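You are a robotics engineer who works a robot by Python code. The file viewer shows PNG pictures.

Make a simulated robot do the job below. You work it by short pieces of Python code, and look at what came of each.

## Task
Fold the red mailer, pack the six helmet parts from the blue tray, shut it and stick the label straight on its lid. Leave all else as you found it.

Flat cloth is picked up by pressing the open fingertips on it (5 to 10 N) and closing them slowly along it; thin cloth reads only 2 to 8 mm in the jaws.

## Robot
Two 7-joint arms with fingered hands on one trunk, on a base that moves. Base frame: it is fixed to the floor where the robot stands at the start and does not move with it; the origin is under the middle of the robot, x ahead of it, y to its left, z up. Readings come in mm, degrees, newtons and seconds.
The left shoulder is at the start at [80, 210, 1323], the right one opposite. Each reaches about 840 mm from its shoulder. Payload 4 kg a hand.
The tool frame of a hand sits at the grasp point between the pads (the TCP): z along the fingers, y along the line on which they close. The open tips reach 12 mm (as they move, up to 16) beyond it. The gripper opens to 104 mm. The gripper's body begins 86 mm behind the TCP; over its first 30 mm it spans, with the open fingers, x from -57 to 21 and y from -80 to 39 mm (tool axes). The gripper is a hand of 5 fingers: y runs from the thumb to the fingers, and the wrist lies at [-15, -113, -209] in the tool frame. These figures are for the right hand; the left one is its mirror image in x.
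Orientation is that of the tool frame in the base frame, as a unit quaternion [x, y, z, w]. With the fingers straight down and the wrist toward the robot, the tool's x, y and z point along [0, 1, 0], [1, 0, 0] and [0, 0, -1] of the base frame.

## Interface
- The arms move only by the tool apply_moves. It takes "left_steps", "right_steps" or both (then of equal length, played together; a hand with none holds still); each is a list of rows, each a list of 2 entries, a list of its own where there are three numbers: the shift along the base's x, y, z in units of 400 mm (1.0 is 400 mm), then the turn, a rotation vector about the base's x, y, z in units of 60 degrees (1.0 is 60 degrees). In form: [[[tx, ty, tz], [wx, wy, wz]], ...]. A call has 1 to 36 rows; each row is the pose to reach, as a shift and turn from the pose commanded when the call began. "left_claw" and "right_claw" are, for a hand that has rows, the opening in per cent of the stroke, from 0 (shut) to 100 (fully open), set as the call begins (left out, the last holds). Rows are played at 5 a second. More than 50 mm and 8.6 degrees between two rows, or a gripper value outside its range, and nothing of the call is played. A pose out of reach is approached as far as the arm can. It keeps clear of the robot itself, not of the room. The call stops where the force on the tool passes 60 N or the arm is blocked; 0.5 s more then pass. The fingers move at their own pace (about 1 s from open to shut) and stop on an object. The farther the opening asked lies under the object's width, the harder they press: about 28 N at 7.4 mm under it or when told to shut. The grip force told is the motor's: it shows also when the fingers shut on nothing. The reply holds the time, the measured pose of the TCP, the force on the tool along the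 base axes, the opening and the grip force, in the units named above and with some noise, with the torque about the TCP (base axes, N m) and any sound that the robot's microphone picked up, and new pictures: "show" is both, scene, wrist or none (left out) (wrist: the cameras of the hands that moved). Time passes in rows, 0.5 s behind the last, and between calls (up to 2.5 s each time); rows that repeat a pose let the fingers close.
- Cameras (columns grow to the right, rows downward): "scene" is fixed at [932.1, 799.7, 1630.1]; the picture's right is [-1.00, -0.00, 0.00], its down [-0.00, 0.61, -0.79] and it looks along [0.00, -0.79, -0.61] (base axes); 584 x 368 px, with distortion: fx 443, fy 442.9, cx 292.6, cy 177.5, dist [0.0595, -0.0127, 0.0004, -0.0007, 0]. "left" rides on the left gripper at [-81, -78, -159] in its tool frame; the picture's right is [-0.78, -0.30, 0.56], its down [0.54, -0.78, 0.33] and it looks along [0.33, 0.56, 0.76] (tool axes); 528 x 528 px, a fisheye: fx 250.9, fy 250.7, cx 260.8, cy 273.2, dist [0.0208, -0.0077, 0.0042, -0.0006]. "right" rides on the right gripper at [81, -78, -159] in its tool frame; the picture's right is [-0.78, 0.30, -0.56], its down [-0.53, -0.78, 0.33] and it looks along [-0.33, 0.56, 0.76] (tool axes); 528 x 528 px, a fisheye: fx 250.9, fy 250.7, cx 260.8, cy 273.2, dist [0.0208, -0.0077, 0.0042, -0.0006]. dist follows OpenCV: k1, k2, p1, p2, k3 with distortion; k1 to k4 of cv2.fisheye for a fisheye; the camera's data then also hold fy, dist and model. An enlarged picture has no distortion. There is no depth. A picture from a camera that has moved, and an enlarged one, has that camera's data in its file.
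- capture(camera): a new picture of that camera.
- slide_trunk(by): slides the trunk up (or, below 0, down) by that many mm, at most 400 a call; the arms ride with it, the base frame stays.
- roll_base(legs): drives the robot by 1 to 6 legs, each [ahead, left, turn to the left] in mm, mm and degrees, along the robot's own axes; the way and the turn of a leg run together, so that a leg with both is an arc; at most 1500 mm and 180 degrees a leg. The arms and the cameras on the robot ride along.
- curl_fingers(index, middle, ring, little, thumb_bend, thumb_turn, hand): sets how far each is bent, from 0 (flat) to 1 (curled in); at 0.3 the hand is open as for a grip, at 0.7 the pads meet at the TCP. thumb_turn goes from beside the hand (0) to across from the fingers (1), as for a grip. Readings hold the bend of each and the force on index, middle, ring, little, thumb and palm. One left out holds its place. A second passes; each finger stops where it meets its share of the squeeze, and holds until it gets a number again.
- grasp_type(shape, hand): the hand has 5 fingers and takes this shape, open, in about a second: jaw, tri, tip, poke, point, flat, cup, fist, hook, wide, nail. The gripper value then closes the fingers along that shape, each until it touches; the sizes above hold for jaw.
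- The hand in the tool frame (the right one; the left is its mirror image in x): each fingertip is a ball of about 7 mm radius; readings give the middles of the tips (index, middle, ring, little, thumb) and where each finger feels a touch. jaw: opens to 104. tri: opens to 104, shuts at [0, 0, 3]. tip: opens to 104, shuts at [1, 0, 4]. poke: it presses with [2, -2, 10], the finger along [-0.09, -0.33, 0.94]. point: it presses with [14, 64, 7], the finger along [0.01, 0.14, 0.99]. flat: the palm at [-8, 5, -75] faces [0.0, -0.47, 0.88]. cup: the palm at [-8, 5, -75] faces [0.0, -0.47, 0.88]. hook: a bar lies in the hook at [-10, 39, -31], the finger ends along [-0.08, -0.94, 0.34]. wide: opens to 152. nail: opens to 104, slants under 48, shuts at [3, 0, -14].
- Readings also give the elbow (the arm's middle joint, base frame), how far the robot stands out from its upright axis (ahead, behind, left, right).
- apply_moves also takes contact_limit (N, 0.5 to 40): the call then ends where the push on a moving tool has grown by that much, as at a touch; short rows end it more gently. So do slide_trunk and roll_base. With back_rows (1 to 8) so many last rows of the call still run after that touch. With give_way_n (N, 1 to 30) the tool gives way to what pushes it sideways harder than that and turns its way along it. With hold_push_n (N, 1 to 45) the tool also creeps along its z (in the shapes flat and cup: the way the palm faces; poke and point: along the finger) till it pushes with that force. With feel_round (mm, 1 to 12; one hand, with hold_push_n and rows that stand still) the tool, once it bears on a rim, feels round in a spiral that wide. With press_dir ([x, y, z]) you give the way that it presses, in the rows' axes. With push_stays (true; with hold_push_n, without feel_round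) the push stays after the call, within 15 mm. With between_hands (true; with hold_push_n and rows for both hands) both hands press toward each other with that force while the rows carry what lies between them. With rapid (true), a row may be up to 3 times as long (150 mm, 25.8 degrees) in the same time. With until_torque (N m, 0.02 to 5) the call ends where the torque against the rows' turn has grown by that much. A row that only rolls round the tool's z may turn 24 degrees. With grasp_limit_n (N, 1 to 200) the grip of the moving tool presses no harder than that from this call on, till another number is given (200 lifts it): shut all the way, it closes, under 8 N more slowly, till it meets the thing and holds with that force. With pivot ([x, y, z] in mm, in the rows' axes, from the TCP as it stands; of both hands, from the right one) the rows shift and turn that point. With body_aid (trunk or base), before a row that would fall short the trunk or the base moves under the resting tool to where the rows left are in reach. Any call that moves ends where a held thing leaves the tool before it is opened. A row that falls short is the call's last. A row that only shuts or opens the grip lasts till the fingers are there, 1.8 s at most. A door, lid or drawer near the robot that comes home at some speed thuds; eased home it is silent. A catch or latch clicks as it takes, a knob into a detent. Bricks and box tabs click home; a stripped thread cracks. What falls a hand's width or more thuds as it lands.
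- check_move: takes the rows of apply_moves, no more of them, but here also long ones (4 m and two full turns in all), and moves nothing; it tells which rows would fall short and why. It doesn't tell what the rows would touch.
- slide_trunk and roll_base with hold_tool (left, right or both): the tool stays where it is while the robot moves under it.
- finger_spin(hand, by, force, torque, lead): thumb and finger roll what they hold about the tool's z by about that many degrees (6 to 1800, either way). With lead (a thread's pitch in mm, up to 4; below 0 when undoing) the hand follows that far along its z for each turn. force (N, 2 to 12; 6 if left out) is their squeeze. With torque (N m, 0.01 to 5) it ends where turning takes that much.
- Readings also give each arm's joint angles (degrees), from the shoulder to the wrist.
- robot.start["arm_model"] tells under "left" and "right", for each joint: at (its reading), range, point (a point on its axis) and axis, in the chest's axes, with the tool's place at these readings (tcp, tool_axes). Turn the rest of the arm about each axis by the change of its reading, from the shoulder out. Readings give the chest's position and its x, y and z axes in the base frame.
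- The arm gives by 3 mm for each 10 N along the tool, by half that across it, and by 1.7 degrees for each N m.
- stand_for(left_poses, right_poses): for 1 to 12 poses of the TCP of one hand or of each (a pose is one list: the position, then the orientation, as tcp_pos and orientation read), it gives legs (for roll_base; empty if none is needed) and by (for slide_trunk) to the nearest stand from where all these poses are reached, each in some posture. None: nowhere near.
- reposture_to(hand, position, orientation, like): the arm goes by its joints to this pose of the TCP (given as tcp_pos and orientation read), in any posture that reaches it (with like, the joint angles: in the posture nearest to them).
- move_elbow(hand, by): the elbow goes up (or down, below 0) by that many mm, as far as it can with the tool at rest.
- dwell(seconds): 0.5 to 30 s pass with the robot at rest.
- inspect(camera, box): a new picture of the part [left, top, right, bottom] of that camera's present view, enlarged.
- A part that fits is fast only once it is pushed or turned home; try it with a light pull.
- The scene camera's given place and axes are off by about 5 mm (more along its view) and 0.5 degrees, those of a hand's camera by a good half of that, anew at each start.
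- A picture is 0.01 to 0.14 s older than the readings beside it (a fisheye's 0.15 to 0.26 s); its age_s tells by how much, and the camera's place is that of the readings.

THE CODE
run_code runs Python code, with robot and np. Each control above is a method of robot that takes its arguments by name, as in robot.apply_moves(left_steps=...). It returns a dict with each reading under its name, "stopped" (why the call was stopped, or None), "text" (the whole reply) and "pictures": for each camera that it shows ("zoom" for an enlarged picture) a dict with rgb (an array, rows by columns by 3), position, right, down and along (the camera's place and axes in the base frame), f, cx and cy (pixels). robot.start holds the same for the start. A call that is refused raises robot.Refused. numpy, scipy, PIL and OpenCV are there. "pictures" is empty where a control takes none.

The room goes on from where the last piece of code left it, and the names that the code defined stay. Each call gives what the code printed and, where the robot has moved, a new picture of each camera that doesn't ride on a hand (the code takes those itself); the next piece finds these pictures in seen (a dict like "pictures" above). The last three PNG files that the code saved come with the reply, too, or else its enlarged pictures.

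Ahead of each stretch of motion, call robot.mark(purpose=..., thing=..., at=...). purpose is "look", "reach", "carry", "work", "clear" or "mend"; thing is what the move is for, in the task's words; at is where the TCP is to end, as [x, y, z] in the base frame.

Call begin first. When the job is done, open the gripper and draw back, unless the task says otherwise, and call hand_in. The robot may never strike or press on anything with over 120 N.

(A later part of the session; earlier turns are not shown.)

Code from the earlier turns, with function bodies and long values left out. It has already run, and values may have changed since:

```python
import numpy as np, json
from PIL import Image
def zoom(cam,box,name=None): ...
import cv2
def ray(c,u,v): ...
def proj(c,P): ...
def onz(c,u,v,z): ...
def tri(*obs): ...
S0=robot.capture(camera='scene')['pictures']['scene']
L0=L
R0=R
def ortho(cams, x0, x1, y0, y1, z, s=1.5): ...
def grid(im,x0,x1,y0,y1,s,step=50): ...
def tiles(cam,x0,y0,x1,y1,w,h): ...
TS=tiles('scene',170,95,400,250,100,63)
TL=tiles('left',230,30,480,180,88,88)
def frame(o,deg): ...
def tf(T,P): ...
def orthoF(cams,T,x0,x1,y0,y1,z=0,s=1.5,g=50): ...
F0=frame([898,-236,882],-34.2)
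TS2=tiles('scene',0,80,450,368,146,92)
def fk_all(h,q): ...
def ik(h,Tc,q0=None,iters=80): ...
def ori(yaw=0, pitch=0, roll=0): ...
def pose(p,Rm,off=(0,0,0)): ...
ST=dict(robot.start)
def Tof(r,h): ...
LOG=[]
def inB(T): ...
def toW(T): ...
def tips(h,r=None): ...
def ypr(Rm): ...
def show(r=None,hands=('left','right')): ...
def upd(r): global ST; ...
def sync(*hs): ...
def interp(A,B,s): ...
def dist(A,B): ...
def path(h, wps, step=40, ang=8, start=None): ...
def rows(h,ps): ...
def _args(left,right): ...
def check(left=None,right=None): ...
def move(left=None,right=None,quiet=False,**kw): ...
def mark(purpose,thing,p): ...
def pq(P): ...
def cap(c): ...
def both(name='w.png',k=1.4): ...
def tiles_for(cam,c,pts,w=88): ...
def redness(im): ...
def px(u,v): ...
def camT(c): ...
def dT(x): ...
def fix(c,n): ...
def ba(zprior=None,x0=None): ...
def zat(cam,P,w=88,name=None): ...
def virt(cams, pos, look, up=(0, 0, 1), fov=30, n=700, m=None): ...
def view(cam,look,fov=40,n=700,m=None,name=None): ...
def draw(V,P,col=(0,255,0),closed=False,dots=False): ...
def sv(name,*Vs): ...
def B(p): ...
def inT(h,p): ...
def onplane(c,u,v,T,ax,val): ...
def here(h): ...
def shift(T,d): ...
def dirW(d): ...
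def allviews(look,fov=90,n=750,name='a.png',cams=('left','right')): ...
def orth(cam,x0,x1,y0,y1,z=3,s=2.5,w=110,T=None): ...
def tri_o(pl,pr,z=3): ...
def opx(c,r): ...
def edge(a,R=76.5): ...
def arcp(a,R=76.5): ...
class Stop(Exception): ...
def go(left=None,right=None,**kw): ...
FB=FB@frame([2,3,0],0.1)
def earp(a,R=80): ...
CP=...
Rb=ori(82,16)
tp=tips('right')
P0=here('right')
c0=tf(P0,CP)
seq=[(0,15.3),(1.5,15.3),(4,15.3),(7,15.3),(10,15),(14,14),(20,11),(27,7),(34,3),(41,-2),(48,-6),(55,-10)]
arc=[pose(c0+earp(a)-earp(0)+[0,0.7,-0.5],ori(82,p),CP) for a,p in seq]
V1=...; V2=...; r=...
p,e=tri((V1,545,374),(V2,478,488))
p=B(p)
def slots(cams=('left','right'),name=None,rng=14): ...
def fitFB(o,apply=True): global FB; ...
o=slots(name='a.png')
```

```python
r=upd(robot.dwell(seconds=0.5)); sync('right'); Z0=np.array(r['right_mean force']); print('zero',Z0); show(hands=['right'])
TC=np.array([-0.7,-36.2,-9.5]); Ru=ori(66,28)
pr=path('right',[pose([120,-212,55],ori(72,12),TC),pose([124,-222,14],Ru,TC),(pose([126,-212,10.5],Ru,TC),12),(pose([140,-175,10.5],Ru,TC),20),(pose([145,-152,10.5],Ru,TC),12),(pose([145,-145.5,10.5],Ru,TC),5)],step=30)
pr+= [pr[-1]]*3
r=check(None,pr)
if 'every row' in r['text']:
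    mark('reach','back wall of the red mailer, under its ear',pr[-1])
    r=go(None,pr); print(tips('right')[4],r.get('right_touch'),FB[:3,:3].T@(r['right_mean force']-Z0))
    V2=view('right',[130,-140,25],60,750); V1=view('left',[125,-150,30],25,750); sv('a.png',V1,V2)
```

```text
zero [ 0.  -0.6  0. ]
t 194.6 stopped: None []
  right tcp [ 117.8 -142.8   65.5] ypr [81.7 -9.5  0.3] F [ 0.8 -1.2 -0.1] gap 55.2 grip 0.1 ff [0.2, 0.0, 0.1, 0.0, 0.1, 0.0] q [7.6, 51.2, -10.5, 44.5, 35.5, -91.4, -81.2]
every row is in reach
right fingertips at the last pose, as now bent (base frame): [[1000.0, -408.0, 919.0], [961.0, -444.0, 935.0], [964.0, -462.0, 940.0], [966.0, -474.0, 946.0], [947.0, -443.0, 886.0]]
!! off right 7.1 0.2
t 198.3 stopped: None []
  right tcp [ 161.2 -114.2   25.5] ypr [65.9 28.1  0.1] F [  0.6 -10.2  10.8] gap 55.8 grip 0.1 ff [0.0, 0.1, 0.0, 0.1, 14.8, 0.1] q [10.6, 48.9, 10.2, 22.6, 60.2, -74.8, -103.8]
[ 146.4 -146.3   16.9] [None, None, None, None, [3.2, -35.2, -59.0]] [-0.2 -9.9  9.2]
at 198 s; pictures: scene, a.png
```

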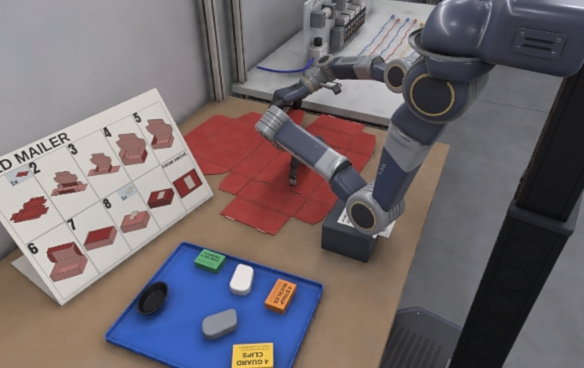

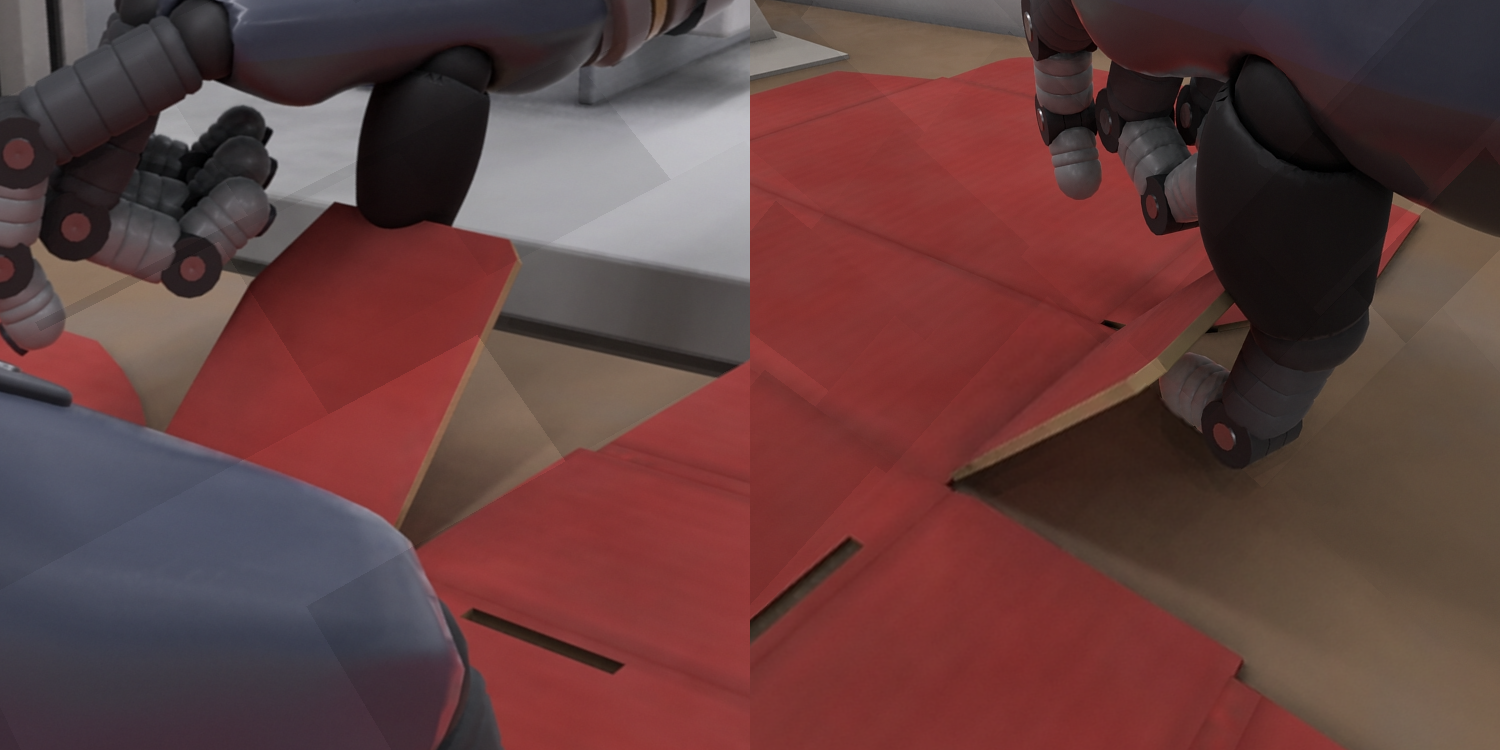

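```python
o=slots(); print(o); fitFB(o)
p,e=tri((V1,510,239),(V2,409,357)); p=B(p); print('ear held',p,e,np.degrees(np.arctan2(p[2]-3,-128-p[1])))
sync('right'); P0=here('right')
mark('mend','right back ear of the red mailer',shift(P0,[-8,-48,22]))
r=go(None,[shift(P0,d) for d in ([0,-6,3],[-2,-16,7],[-5,-32,14],[-8,-48,22])])
V2=view('right',[120,-170,25],60,750); V1=view('left',[120,-170,30],25,750); sv('a.png',V1,V2)
o=slots(); print(o); fitFB(o); print(tips('right'))
```

```text
[('left', np.float64(44.5), np.float64(125.0), -5.75, 10.0, 0.88), ('left', np.float64(-44.5), np.float64(125.0), -6.5, 5.0, 0.9), ('left', np.float64(44.5), np.float64(-125.0), 8.25, 8.25, 0.72), ('left', np.float64(-44.5), np.float64(-125.0), 7.75, 3.5, 0.88), ('right', np.float64(44.5), np.float64(-125.0), 7.75, 12.25, 0.87)]
fit [0.9 7.3] 3.25
ear held [  90.  -181.1   62.7] [0.4, 0.4] 48.31665285376949
!! off right 8.0 0.2
t 200.4 stopped: None []
  right tcp [ 145.3 -175.    40.2] ypr [62.6 28.2  0.1] F [-0.  -0.1 -0.1] gap 55.8 grip 0.1 ff [0.0, 0.0, 0.1, 0.1, 0.0, 0.0] q [15.7, 49.9, 9.9, 24.1, 58.9, -80.3, -103.4]
[('left', np.float64(44.5), np.float64(125.0), 1.25, -0.5, 0.97), ('left', np.float64(-44.5), np.float64(125.0), 0.5, 0.0, 0.97), ('left', np.float64(44.5), np.float64(-125.0), 1.0, -2.25, 0.76), ('left', np.float64(-44.5), np.float64(-125.0), 0.0, -1.5, 0.92), ('right', np.float64(44.5), np.float64(-125.0), -1.25, 1.0, 0.96)]
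fit [ 0.4 -0.6] -0.18
[[ 157.3 -150.4   64.4]
 [ 141.9 -199.7   81.6]
 [ 152.5 -214.1   85.4]
 [ 160.8 -222.6   91. ]
 [ 128.9 -205.2   31.5]]
at 200 s; pictures: scene, a.png
```

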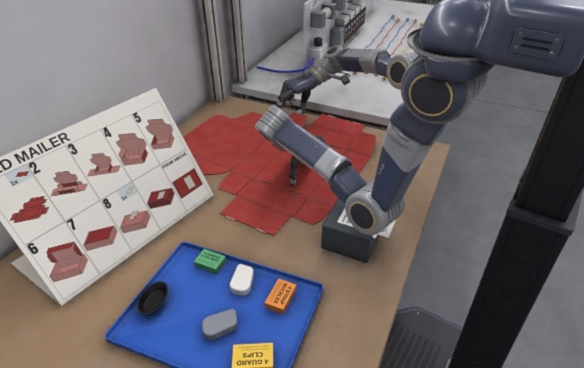

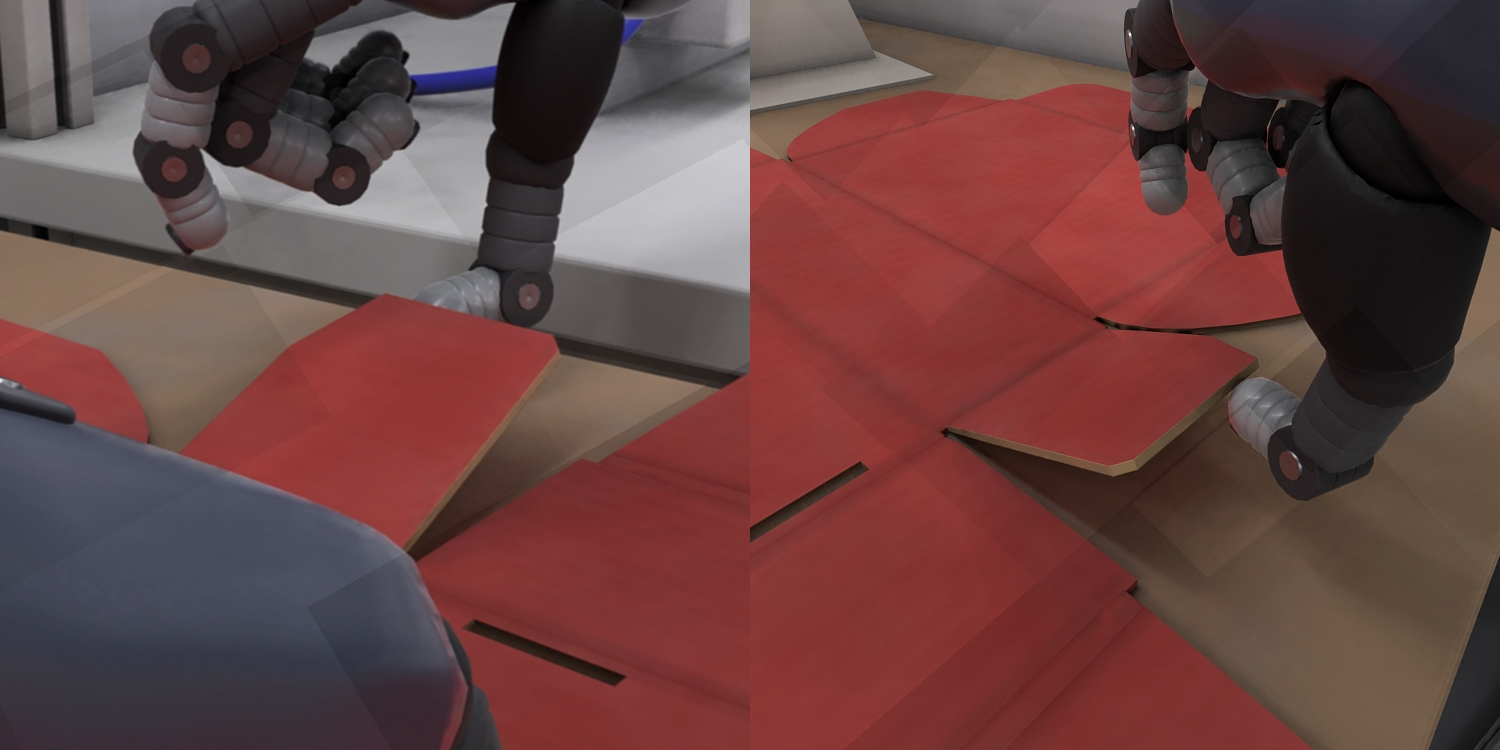

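```python
sync('right')
for a,b in (((553,335),(384,457)),((385,294),(506,358))):
    p,e=tri((V1,*a),(V2,*b)); p=B(p); print('ear',p,e,np.degrees(np.arctan2(p[2]-3,-128-p[1])))
show(hands=['left']); print(tips('left'))
```

```text
ear [  89.9 -199.2   37.2] [0.8, 0.8] 25.677856090866307
ear [ 139.1 -198.8   36.7] [1.3, 1.3] 25.46707146864358
t 200.4 stopped: None []
  left tcp [-19.9  48.7  16.2] ypr [-84.8   0.9  -0.3] F [-3.9  5.4 23.8] gap 82.1 grip 0.1 ff [0.0, 9.0, 0.1, 0.1, 14.2, 0.1] q [-2.3, 19.0, -9.0, 80.5, 38.3, -85.3, -68.0]
[[-21.5   0.7  12.6]
 [ -4.6  -0.   12.3]
 [ 11.9   3.1  17.6]
 [ 26.4   5.9  30.9]
 [-25.   97.9  12. ]]
at 200 s; pictures: none, as the robot has not moved
```

```python
def cs(a): a=np.radians(a); return np.cos(a),np.sin(a)
VV=np.array([0,1.,0])
def wallax(su,th):
    c,s=cs(th); return np.array([su*c,0,s]),np.array([-su*s,0,c])      # along wall, inner normal
def earpose(su,th,al,at,gam,d,w,thumb_out=True,side=-1,off=0):
    ew,n=wallax(su,th); c,s=cs(al); ed=side*VV*c+n*s; ne=-side*VV*s+n*c
    P=np.array([84.*su,128*side,1.5])+w*ew+d*ed+off*ne
    c,s=cs(at); ed=side*VV*c+n*s; ne=-side*VV*s+n*c
    y=ne if thumb_out else -ne; c,s=cs(gam); z=-ed*c-ew*s
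    return pose(P,np.array([np.cross(y,z),y,z]).T,(0,0,3))
pre=earpose(-1,0,27,50,20,90,48); grip=earpose(-1,0,52,52,22,30,54)
print(pre[:3,3],ypr(pre[:3,:3]),grip[:3,3])
P0=here('right')
p1=path('right',[shift(P0,[-25,-22,22]),shift(pre,[70,-18,25]),pre],step=42)
p2=path('right',[grip]+[earpose(-1,t,a,b,22,30,54) for t,a,b in ((20,52,52),(50,45,42),(80,10,2),(95,0,-10),(118,0,-10))],start=pre,step=42)
print(len(p1),len(p2)); check(None,(p1+p2)[::2])
```

```text
[-133.  -210.    44.5] [ 76.8  41.8 -15.2] [-139.1 -148.2   27.3]
8 22
every row is in reach
right fingertips at the last pose, as now bent (base frame): [[791.0, -373.0, 921.0], [741.0, -382.0, 942.0], [726.0, -388.0, 933.0], [716.0, -394.0, 927.0], [739.0, -331.0, 945.0]]
at 200 s; pictures: scene
```

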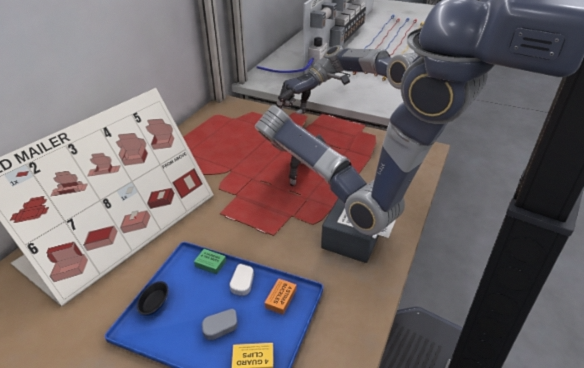

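```python
mark('reach','right front ear of the red mailer',pre)
upd(robot.grasp_type(shape='jaw',hand='right'))
pre=earpose(-1,0,27,50,20,102,48)
p1=path('right',[shift(P0,[-25,-25,24]),shift(pre,[70,-14,22]),pre],step=42)
r=go(None,p1,right_claw=28); print(r['right_fingertips']); print(tips('right'))
V1=view('left',tips('right')[0]+[0,-20,20],32,750); V2=view('right',tips('right')[4]+[0,20,15],60,750)
for V in (V1,V2): draw(V,tips('right'),(255,0,255),dots=True)
sv('a.png',V1,V2)
V3=view('scene',tips('right')[0]+[0,-30,20],14,750); sv('b.png',V3)
```

```text
t 203.8 stopped: None []
  right tcp [-134.8 -219.9   48.1] ypr [ 76.9  41.4 -15.6] F [0.1 0.5 0.3] gap 28.2 grip 0.1 ff [0.0, 0.1, 0.1, 0.1, 0.0, 0.1] q [77.6, 14.3, -39.4, 71.1, 82.8, -115.5, -120.0]
[[6.1, 21.9, 3.6], [-11.4, 20.6, 3.7], [-27.6, 21.6, 0.0], [-42.6, 22.9, -12.3], [-1.6, -23.4, 2.9]]
[[-139.4 -199.5   57.8]
 [-122.9 -204.3   61.6]
 [-109.  -209.3   69.3]
 [ -99.2 -218.9   83. ]
 [-132.3 -236.6   31.5]]
at 204 s; pictures: scene, a.png, b.png
```

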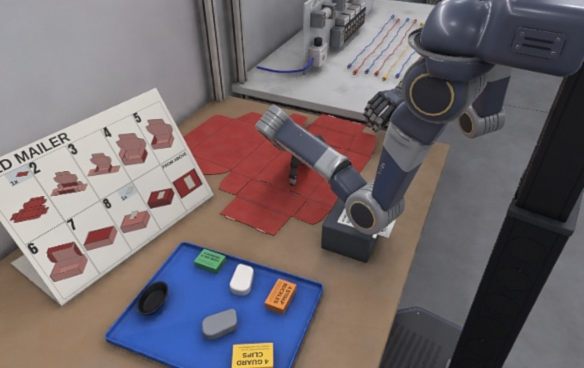

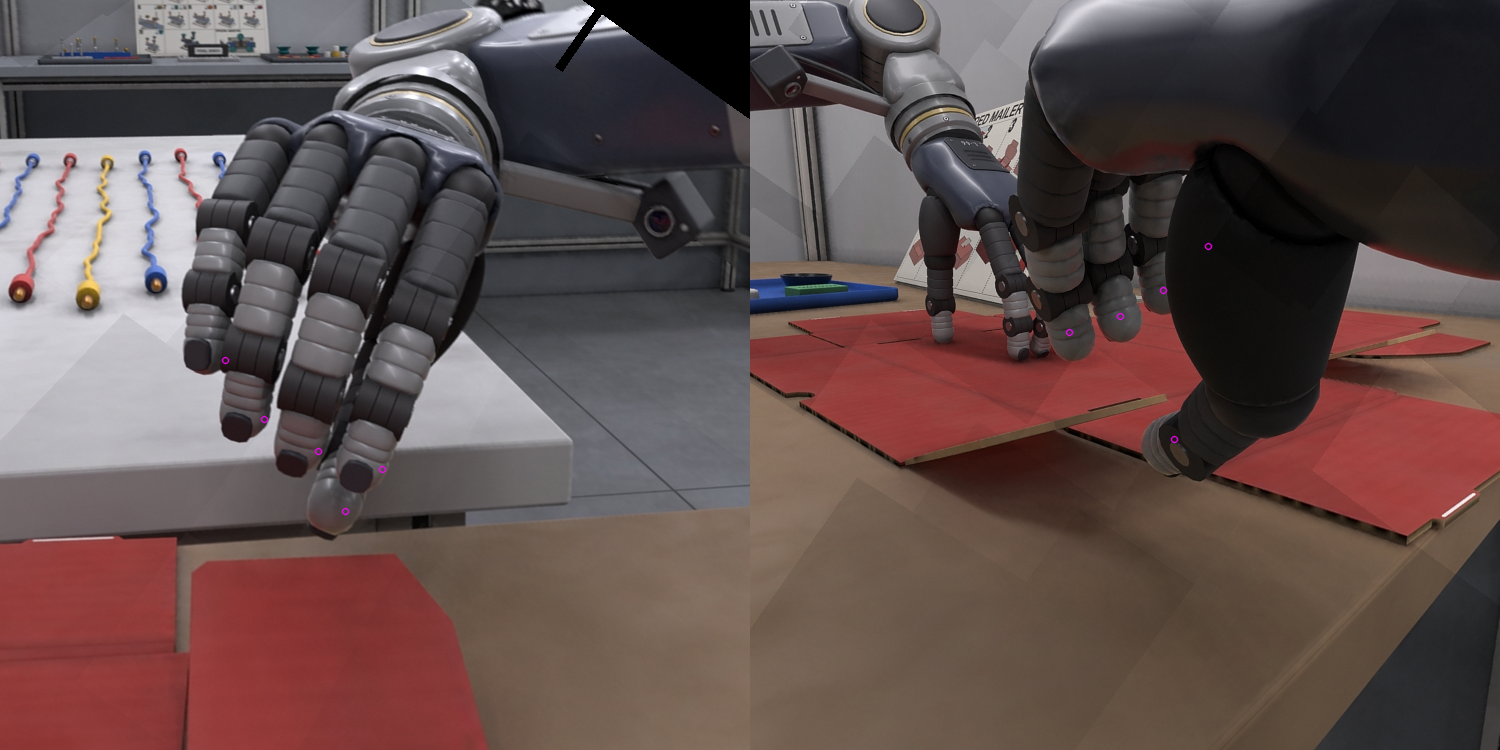

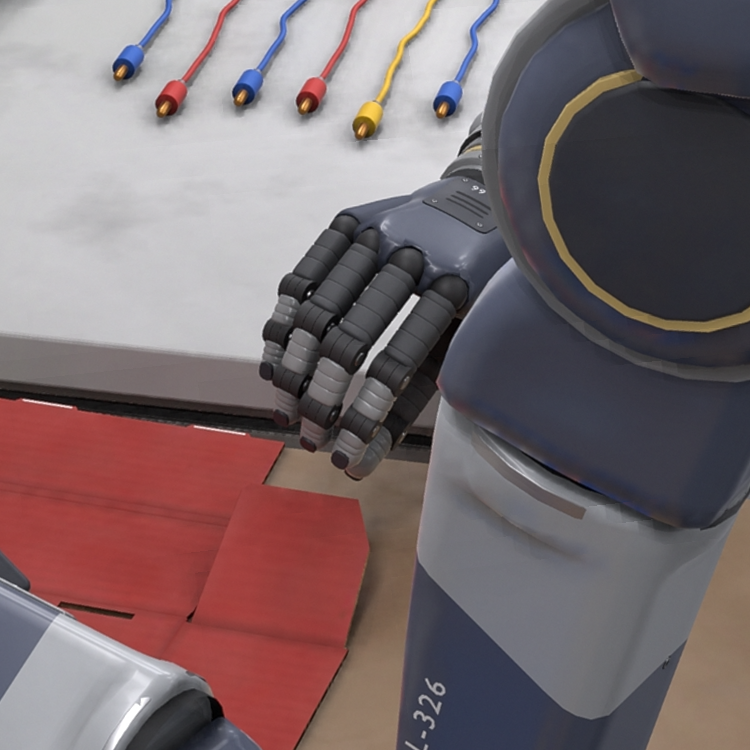

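```python
r=upd(robot.dwell(seconds=0.5)); Z0=np.array(r['right_mean force']); show(hands=['right'])
print('IP',onplane(V2,432,458,Tof(ST,'right'),0,6.5),'MCP',onplane(V2,515,385,Tof(ST,'right'),0,0))
grip=earpose(-1,0,52,52,22,31,54)
p2=path('right',[shift(pre,[-1,14,-11]),shift(grip,[2,-25,5]),shift(grip,[0,0,1])],step=12)
mark('reach','right front ear of the red mailer',grip)
r=go(None,p2,contact_limit=7); print(tips('right'),r.get('right_touch'))
V1=view('left',[-125,-150,30],28,750); V2=view('right',[-130,-150,25],60,750); sv('a.png',V1,V2)
```

```text
t 204.3 stopped: None []
  right tcp [-134.6 -220.2   48. ] ypr [ 77.   41.4 -15.5] F [-0.4 -0.7  0.6] gap 28.2 grip 0.0 ff [0.0, 0.0, 0.1, 0.0, 0.0, 0.1] q [77.3, 14.5, -39.3, 70.9, 82.8, -115.5, -119.9]
IP [  6.5 -33.  -10.5] MCP [  0.  -38.7 -47.5]
t 207.8 stopped: None []
  right tcp [-141.8 -149.2   29. ] ypr [ 76.1  39.9 -17.2] F [ 0.2  0.5 -0.8] gap 28.6 grip 0.0 ff [0.0, 0.0, 0.0, 0.0, 0.3, 0.0] q [79.3, -0.4, -38.6, 81.2, 71.6, -113.4, -123.5]
[[-146.1 -128.4   38. ]
 [-129.8 -133.4   42.3]
 [-116.2 -138.5   50.4]
 [-106.9 -147.9   64.6]
 [-139.2 -166.4   13. ]] [None, None, None, None, [-1.3, -25.1, -25.5]]
at 208 s; pictures: scene, a.png
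```

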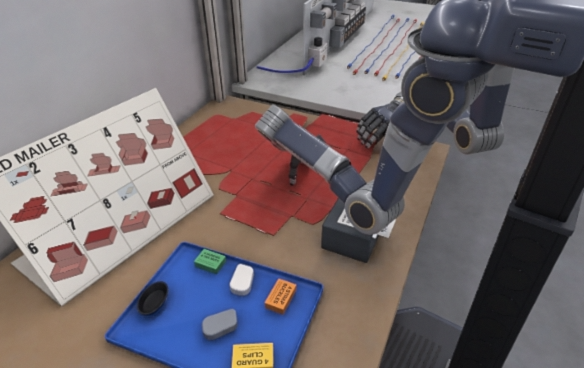

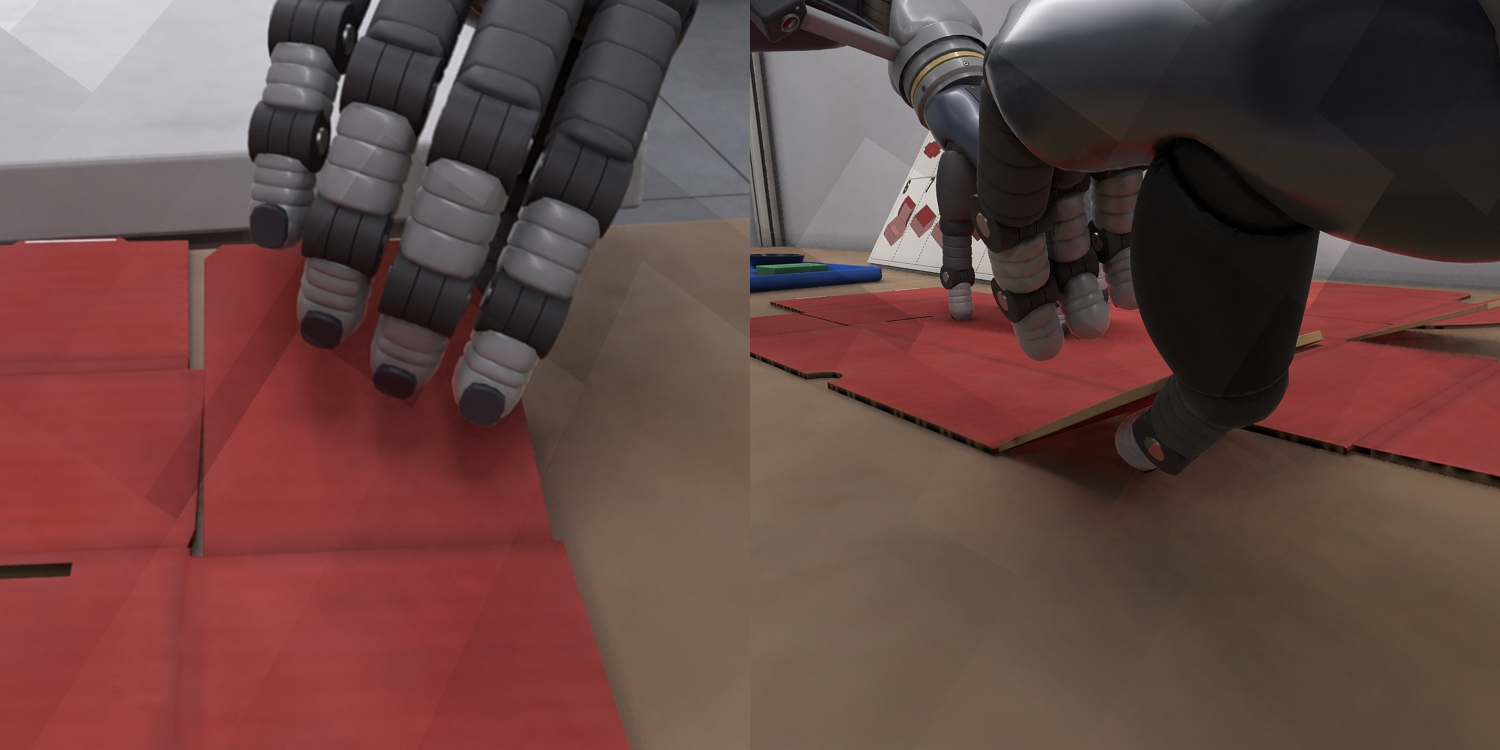

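```python
mark('work','front wall of the red mailer',earpose(-1,45,46,44,22,31,55))
r=go(None,[shift(grip,[0,0,1])]*4,right_claw=0,grasp_limit_n=20); print(tips('right'),r['right_fingertips'],r.get('right_touch'),r.get('right_mean force'))
if 0.2<r['right_finger_gap']<8 or sum(r['right_finger forces'][:4])>5:
    ps=[earpose(-1,t,a,b,22,31,55) for t,a,b in ((3,52,52),(9,52,52),(16,52,52),(23,51,50),(30,50,48),(37,48,46),(45,46,44))]
    r=go(None,ps+[ps[-1]]*2); print(r.get('right_touch'),FB[:3,:3].T@(r['right_mean force']-Z0),FB[:3,:3].T@r['right_wrist_torque'])
V1=view('left',[-110,-110,30],45,750); V2=view('right',[-130,-130,35],70,750); sv('a.png',V1,V2)
```

```text
t 209.9 stopped: None []
  right tcp [-141.6 -149.4   29.3] ypr [ 76.1  40.  -17.2] F [1.1 0.4 2.7] gap 0.2 grip 20.8 ff [15.3, 2.7, 1.2, 0.1, 17.1, 0.1] q [79.2, -0.3, -38.7, 81.0, 71.9, -113.5, -123.5]
[[-145.3 -145.3   24.7]
 [-131.5 -149.9   32.8]
 [-116.9 -157.    36.8]
 [-105.5 -164.    52.3]
 [-141.6 -158.1   20.5]] [[5.8, 0.4, 4.3], [-10.5, 1.8, 0.9], [-26.8, -1.4, -0.6], [-43.6, 2.6, -11.7], [0.6, -12.3, 1.5]] [[5.3, -3.3, 4.8], [-9.4, -5.2, 2.5], [-27.4, -7.3, 0.7], None, [-0.5, -6.5, 0.9]] [0.35, -0.53, 0.63]
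!! off right 4.4 0.4
t 212.0 stopped: None []
  right tcp [-110.5 -152.3   56.6] ypr [72.4 35.3 27.8] F [-4.   0.2 -0.1] gap 0.2 grip 19.9 ff [9.8, 3.0, 5.2, 0.0, 19.3, 0.0] q [64.0, 18.4, -45.3, 70.5, 85.2, -104.0, -71.5]
[[7.0, -5.9, 2.5], [-10.3, -4.7, 2.5], [-27.7, -4.1, 1.2], None, [0.8, -9.1, 1.8]] [-3.6  1.   0.5] [-0.  -0.1  0. ]
at 212 s; pictures: scene, a.png
```

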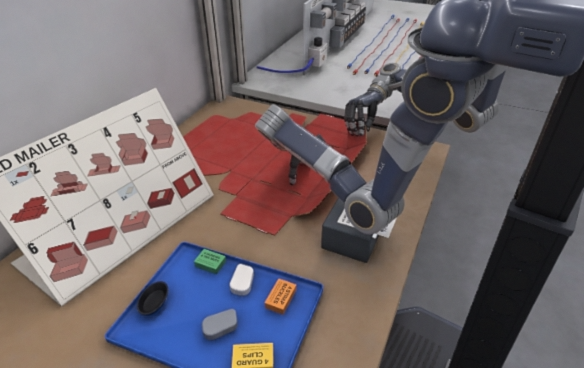

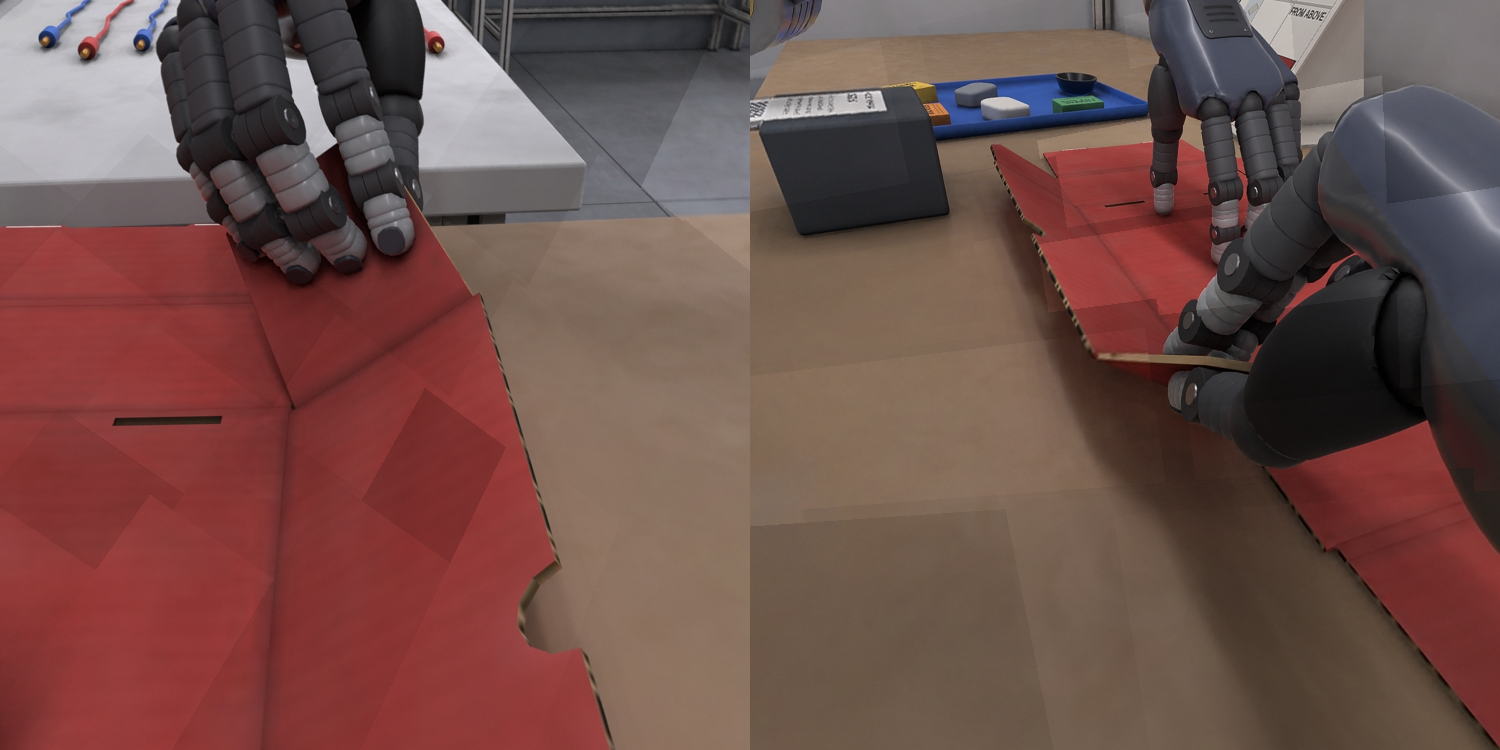

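```python
ps=path('right',[earpose(-1,t,a,b,22,31,55,off=o) for t,a,b,o in ((55,37,34,2),(65,27,22,3),(75,15,8,4),(85,3,-5,5),(92,0,-8,5),(100,0,-8,5),(107,0,-8,5),(114,0,-8,5))])
ps+=[ps[-1]]*4
r=check(None,ps)
if 'every row' in r['text']:
    mark('work','front wall of the red mailer',ps[-1])
    r=go(None,ps); print(r.get('right_touch'),FB[:3,:3].T@(r['right_mean force']-Z0),FB[:3,:3].T@r['right_wrist_torque']); show(hands=['left']); print(r.get('left_touch'))
    V1=view('left',[-70,-60,30],70,750); V2=view('right',[-70,-100,35],70,750); sv('a.png',V1,V2)
```

```text
every row is in reach
right fingertips at the last pose, as now bent (base frame): [[780.0, -347.0, 933.0], [771.0, -352.0, 919.0], [762.0, -355.0, 904.0], [749.0, -367.0, 896.0], [768.0, -341.0, 932.0]]
t 215.9 stopped: None []
  right tcp [ -58.  -165.2   52.2] ypr [-48.7 -45.2  56.2] F [-0.6 -3.1  5.1] gap 0.2 grip 20.1 ff [11.3, 2.3, 3.9, 0.7, 20.5, 0.0] q [67.0, 5.5, -38.1, 85.9, 59.9, -85.2, 9.1]
[[4.7, -5.7, 2.1], [-9.9, -4.3, 1.3], [-28.8, -5.4, -0.4], [-42.4, -3.8, -12.2], [0.7, -8.6, 3.2]] [-0.5 -2.7  6.3] [ 0.1 -0.1  0.1]
t 215.9 stopped: None []
  left tcp [-20.5  48.1  16. ] ypr [-85.3   0.8   0.1] F [ 0.8  2.4 23.6] gap 80.1 grip 0.1 ff [0.1, 8.4, 0.0, 0.0, 15.0, 0.0] q [-2.4, 19.3, -9.1, 80.0, 38.4, -85.2, -68.5]
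[None, [9.1, 48.2, 12.2], None, None, [-3.5, -52.9, 11.1]]
at 216 s; pictures: scene, a.png
```

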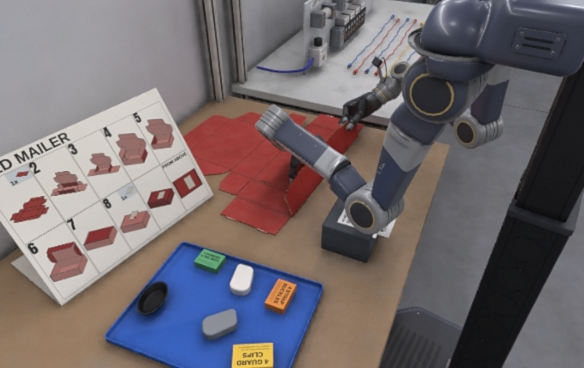

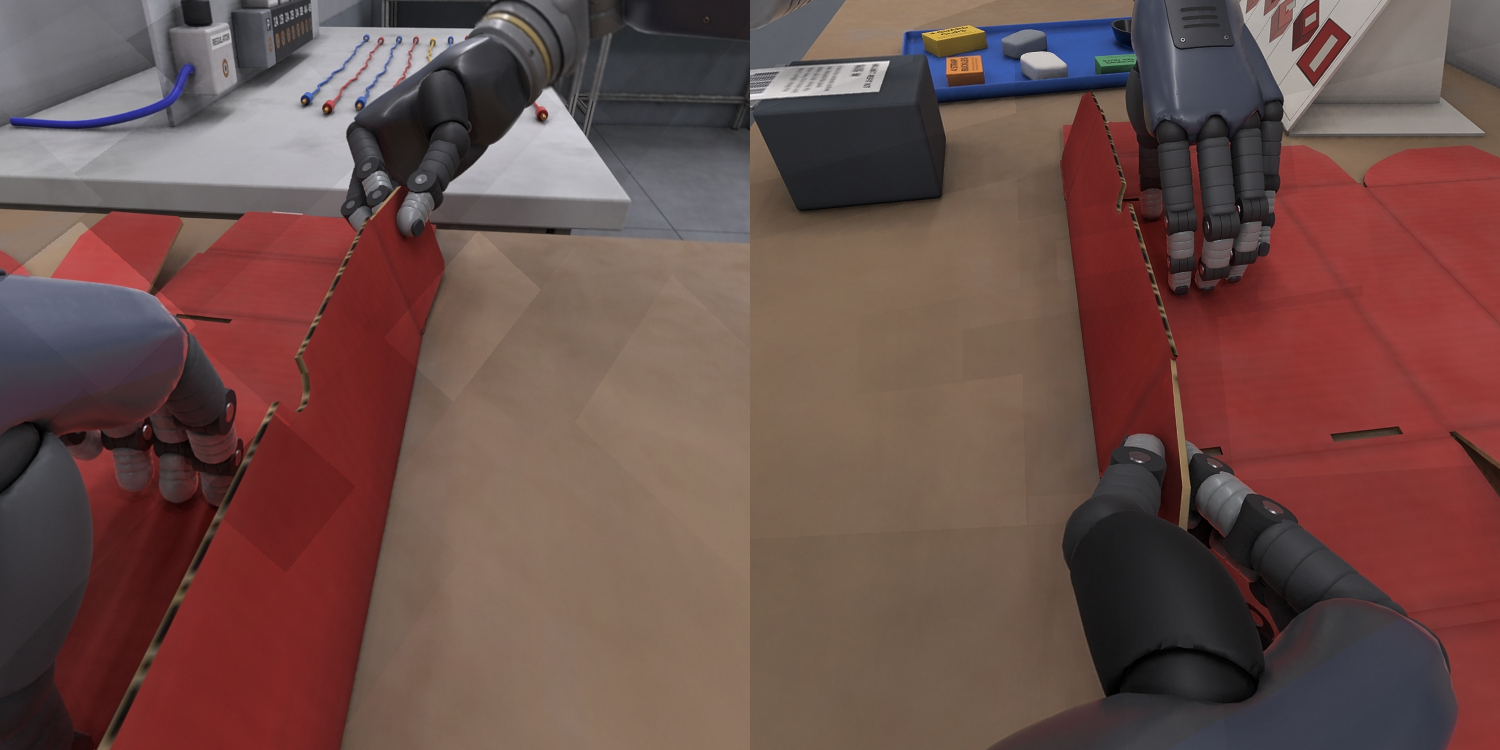

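```python
def wallang(p,su): return np.degrees(np.arctan2(p[2]-1.5,su*p[0]-84))
o=slots(); print(o); fitFB(o)
for V,uv,v in ((V1,(297,357),-11),(V1,(275,403),11),(V2,(381,206),-11),(V2,(424,358),-128)):
    p=onplane(V,*uv,FB,1,v); print(p,wallang(p,-1),np.hypot(p[0]+84,p[2]-1.5))
ps=path('right',[earpose(-1,t,0,-4,22,31,55,off=5) for t in (106,98,90)])
r=go(None,ps)
r=go(None,[ps[-1]]*3,right_claw=45); print(r.get('right_touch'))
V1=view('left',[-80,-60,40],70,750); V2=view('right',[-80,-100,45],70,750)
for V in (V1,V2):
    for a,col in ((90,(0,255,0)),(80,(255,255,0)),(70,(0,255,255))):
        ew,n=wallax(-1,a); draw(V,[np.array([-84,v,1.5])+76*ew for v in (-128,128)],col)
sv('a.png',V1,V2)
```

```text
[('left', np.float64(44.5), np.float64(125.0), -0.5, -0.75, 0.96), ('right', np.float64(44.5), np.float64(125.0), 1.75, -0.25, 1.0), ('right', np.float64(44.5), np.float64(-125.0), -1.0, 2.25, 0.96)]
fit [-0.2  0.7] -0.36
[-54.5 -11.   73.6] 112.28495447274882 77.90617439453213
[-55.   11.   73.2] 112.04117415543584 77.40129319817672
[-54.9 -11.   68.3] 113.52748388526167 72.90761547228436
[ -54.  -128.    68.4] 114.13648494326692 73.34504178129954
t 217.2 stopped: None []
  right tcp [ -80.2 -164.7   58.5] ypr [-3.4  0.9 68.2] F [-0.9 -4.8  4.1] gap 0.2 grip 19.9 ff [13.0, 2.9, 3.2, 0.0, 19.4, 0.0] q [72.5, -2.4, -31.3, 83.5, 71.6, -88.7, -22.3]
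t 219.7 stopped: None []
  right tcp [ -79.7 -164.2   58.4] ypr [-3.4  0.9 68.2] F [-1.2 -0.1  0.3] gap 45.1 grip 0.1 ff [0.0, 0.0, 0.0, 0.1, 0.7, 0.0] q [72.5, -2.3, -31.4, 83.4, 71.7, -88.7, -22.4]
[None, None, None, None, [4.6, -25.6, 3.9]]
at 220 s; pictures: scene, a.png
```

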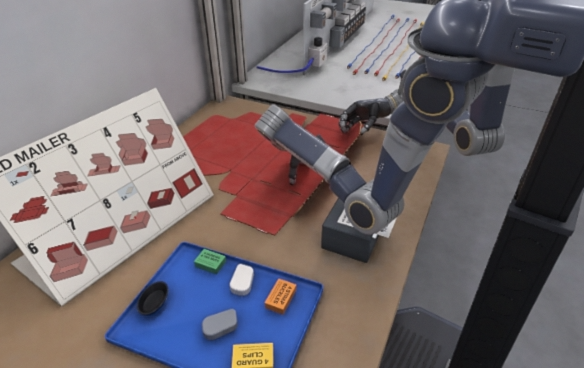

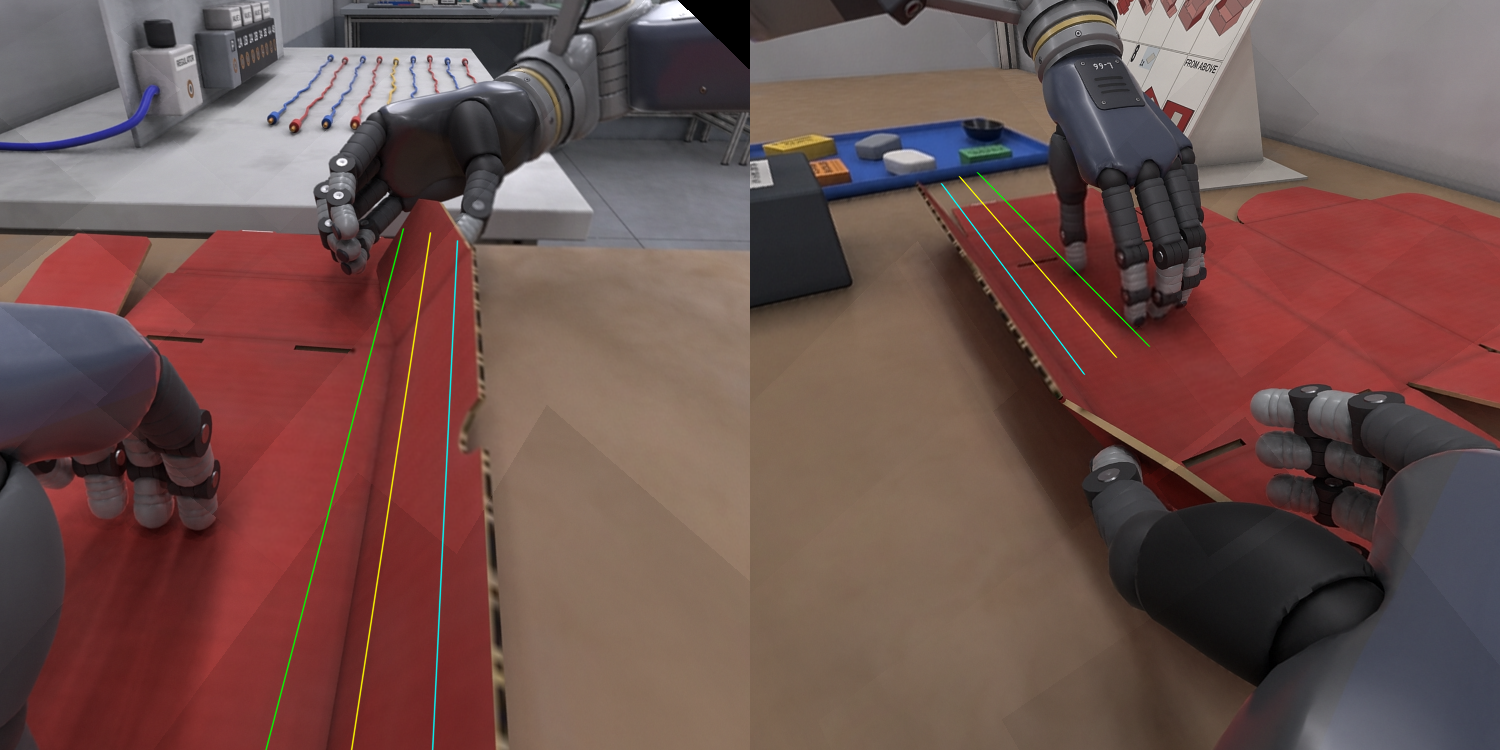

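```python
def fm(r,h='right',z=None): return FB[:3,:3].T@(np.array(r[h+'_mean force'])-(0 if z is None else z))
print([ (l['time'],l['right_wrist_torque']) for l in LOG[-6:]])
r=upd(robot.dwell(seconds=1)); print(r['right_finger forces'],fm(r),r['right_wrist_torque'])
mark('work','front wall of the red mailer',earpose(-1,116,0,-8,22,31,55,off=5))
r=go(None,[ps[-1]]*3+[earpose(-1,t,0,-8,22,31,55,off=5) for t in (97,104,110,116)],right_claw=0)
for dt in (0.5,1,1,2,2,4):
    r=upd(robot.dwell(seconds=dt)); print(r['time'],fm(r).round(2).tolist(),(FB[:3,:3].T@r['right_wrist_torque']).round(2).tolist(),r['right_finger forces'],fm(r,'left').round(2).tolist())
```

```text
[(207.8, [-0.02, -0.04, 0.06]), (209.9, [0.09, -0.05, 0.03]), (212.0, [-0.1, -0.1, 0.01]), (215.9, [0.09, -0.11, 0.12]), (217.2, [0.06, -0.09, 0.04]), (219.7, [0.02, -0.01, -0.01])]
[0.0, 0.0, 0.0, 0.0, 0.4, 0.0] [-0.4  0.2 -0.2] [0.01, -0.02, 0.0]
t 223.6 stopped: None []
  right tcp [ -56.3 -163.9   51.5] ypr [-50.6 -47.5  54.6] F [ 1.4 -4.3  7.9] gap 0.6 grip 19.6 ff [8.5, 5.5, 2.5, 0.1, 18.1, 0.0] q [64.9, 5.8, -36.7, 86.2, 58.4, -85.6, 11.4]
224.2 [0.81, -3.47, 8.22] [0.1, -0.01, 0.08] [8.9, 6.4, 1.9, 0.0, 18.5, 0.1] [-0.23, 3.35, 23.57]
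225.2 [1.06, -3.44, 7.97] [0.1, -0.03, 0.05] [9.8, 5.2, 2.1, 0.0, 18.3, 0.0] [-0.4, 3.14, 23.17]
226.2 [1.02, -2.94, 8.32] [0.03, 0.03, 0.05] [9.3, 5.9, 1.2, 0.0, 18.1, 0.0] [0.3, 3.06, 23.34]
228.2 [1.15, -3.01, 8.32] [0.07, 0.02, 0.09] [10.1, 6.9, 0.8, 0.0, 19.1, 0.0] [-0.3, 2.6, 23.7]
230.2 [1.18, -3.01, 8.26] [0.11, -0.04, 0.1] [9.4, 8.4, 0.6, 0.1, 20.1, 0.0] [0.03, 2.55, 22.8]
234.2 [0.92, -2.83, 8.33] [0.05, -0.02, 0.05] [8.7, 9.1, 0.4, 0.1, 19.8, 0.0] [-0.02, 2.23, 23.12]
at 234 s; pictures: scene
```

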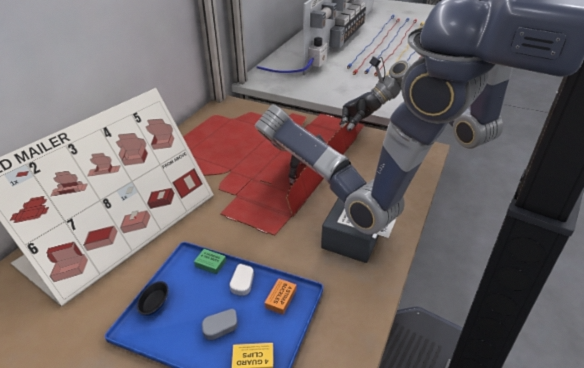

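```python
el=B(ST['left_elbow']); print('elbow',el)
Vs=view('scene',el+[0,0,-40],18,750); Vr=view('right',[-250,200,90],45,750)
draw(Vs,[el],dots=True); draw(Vr,[el],dots=True); sv('a.png',Vs,Vr)
# label and printer from the start pictures
S0f,L0f,R0f=fix(S0,'scene'),fix(L0,'left'),fix(R0,'right')
c=tf(F0,[-260,185,85]); P=B(c)
Va,_=virt([S0f]+[fix(t,'scene') for t in TS2+TS],S0f['position'],P,fov=14,n=700)
Vb,_=virt([L0f]+[fix(t,'left') for t in TL],L0f['position'],P,fov=32,n=700)
sv('b.png',Va,Vb)
```

```text
elbow [-295.8  241.6  156.4]
at 234 s; pictures: a.png, b.png
```

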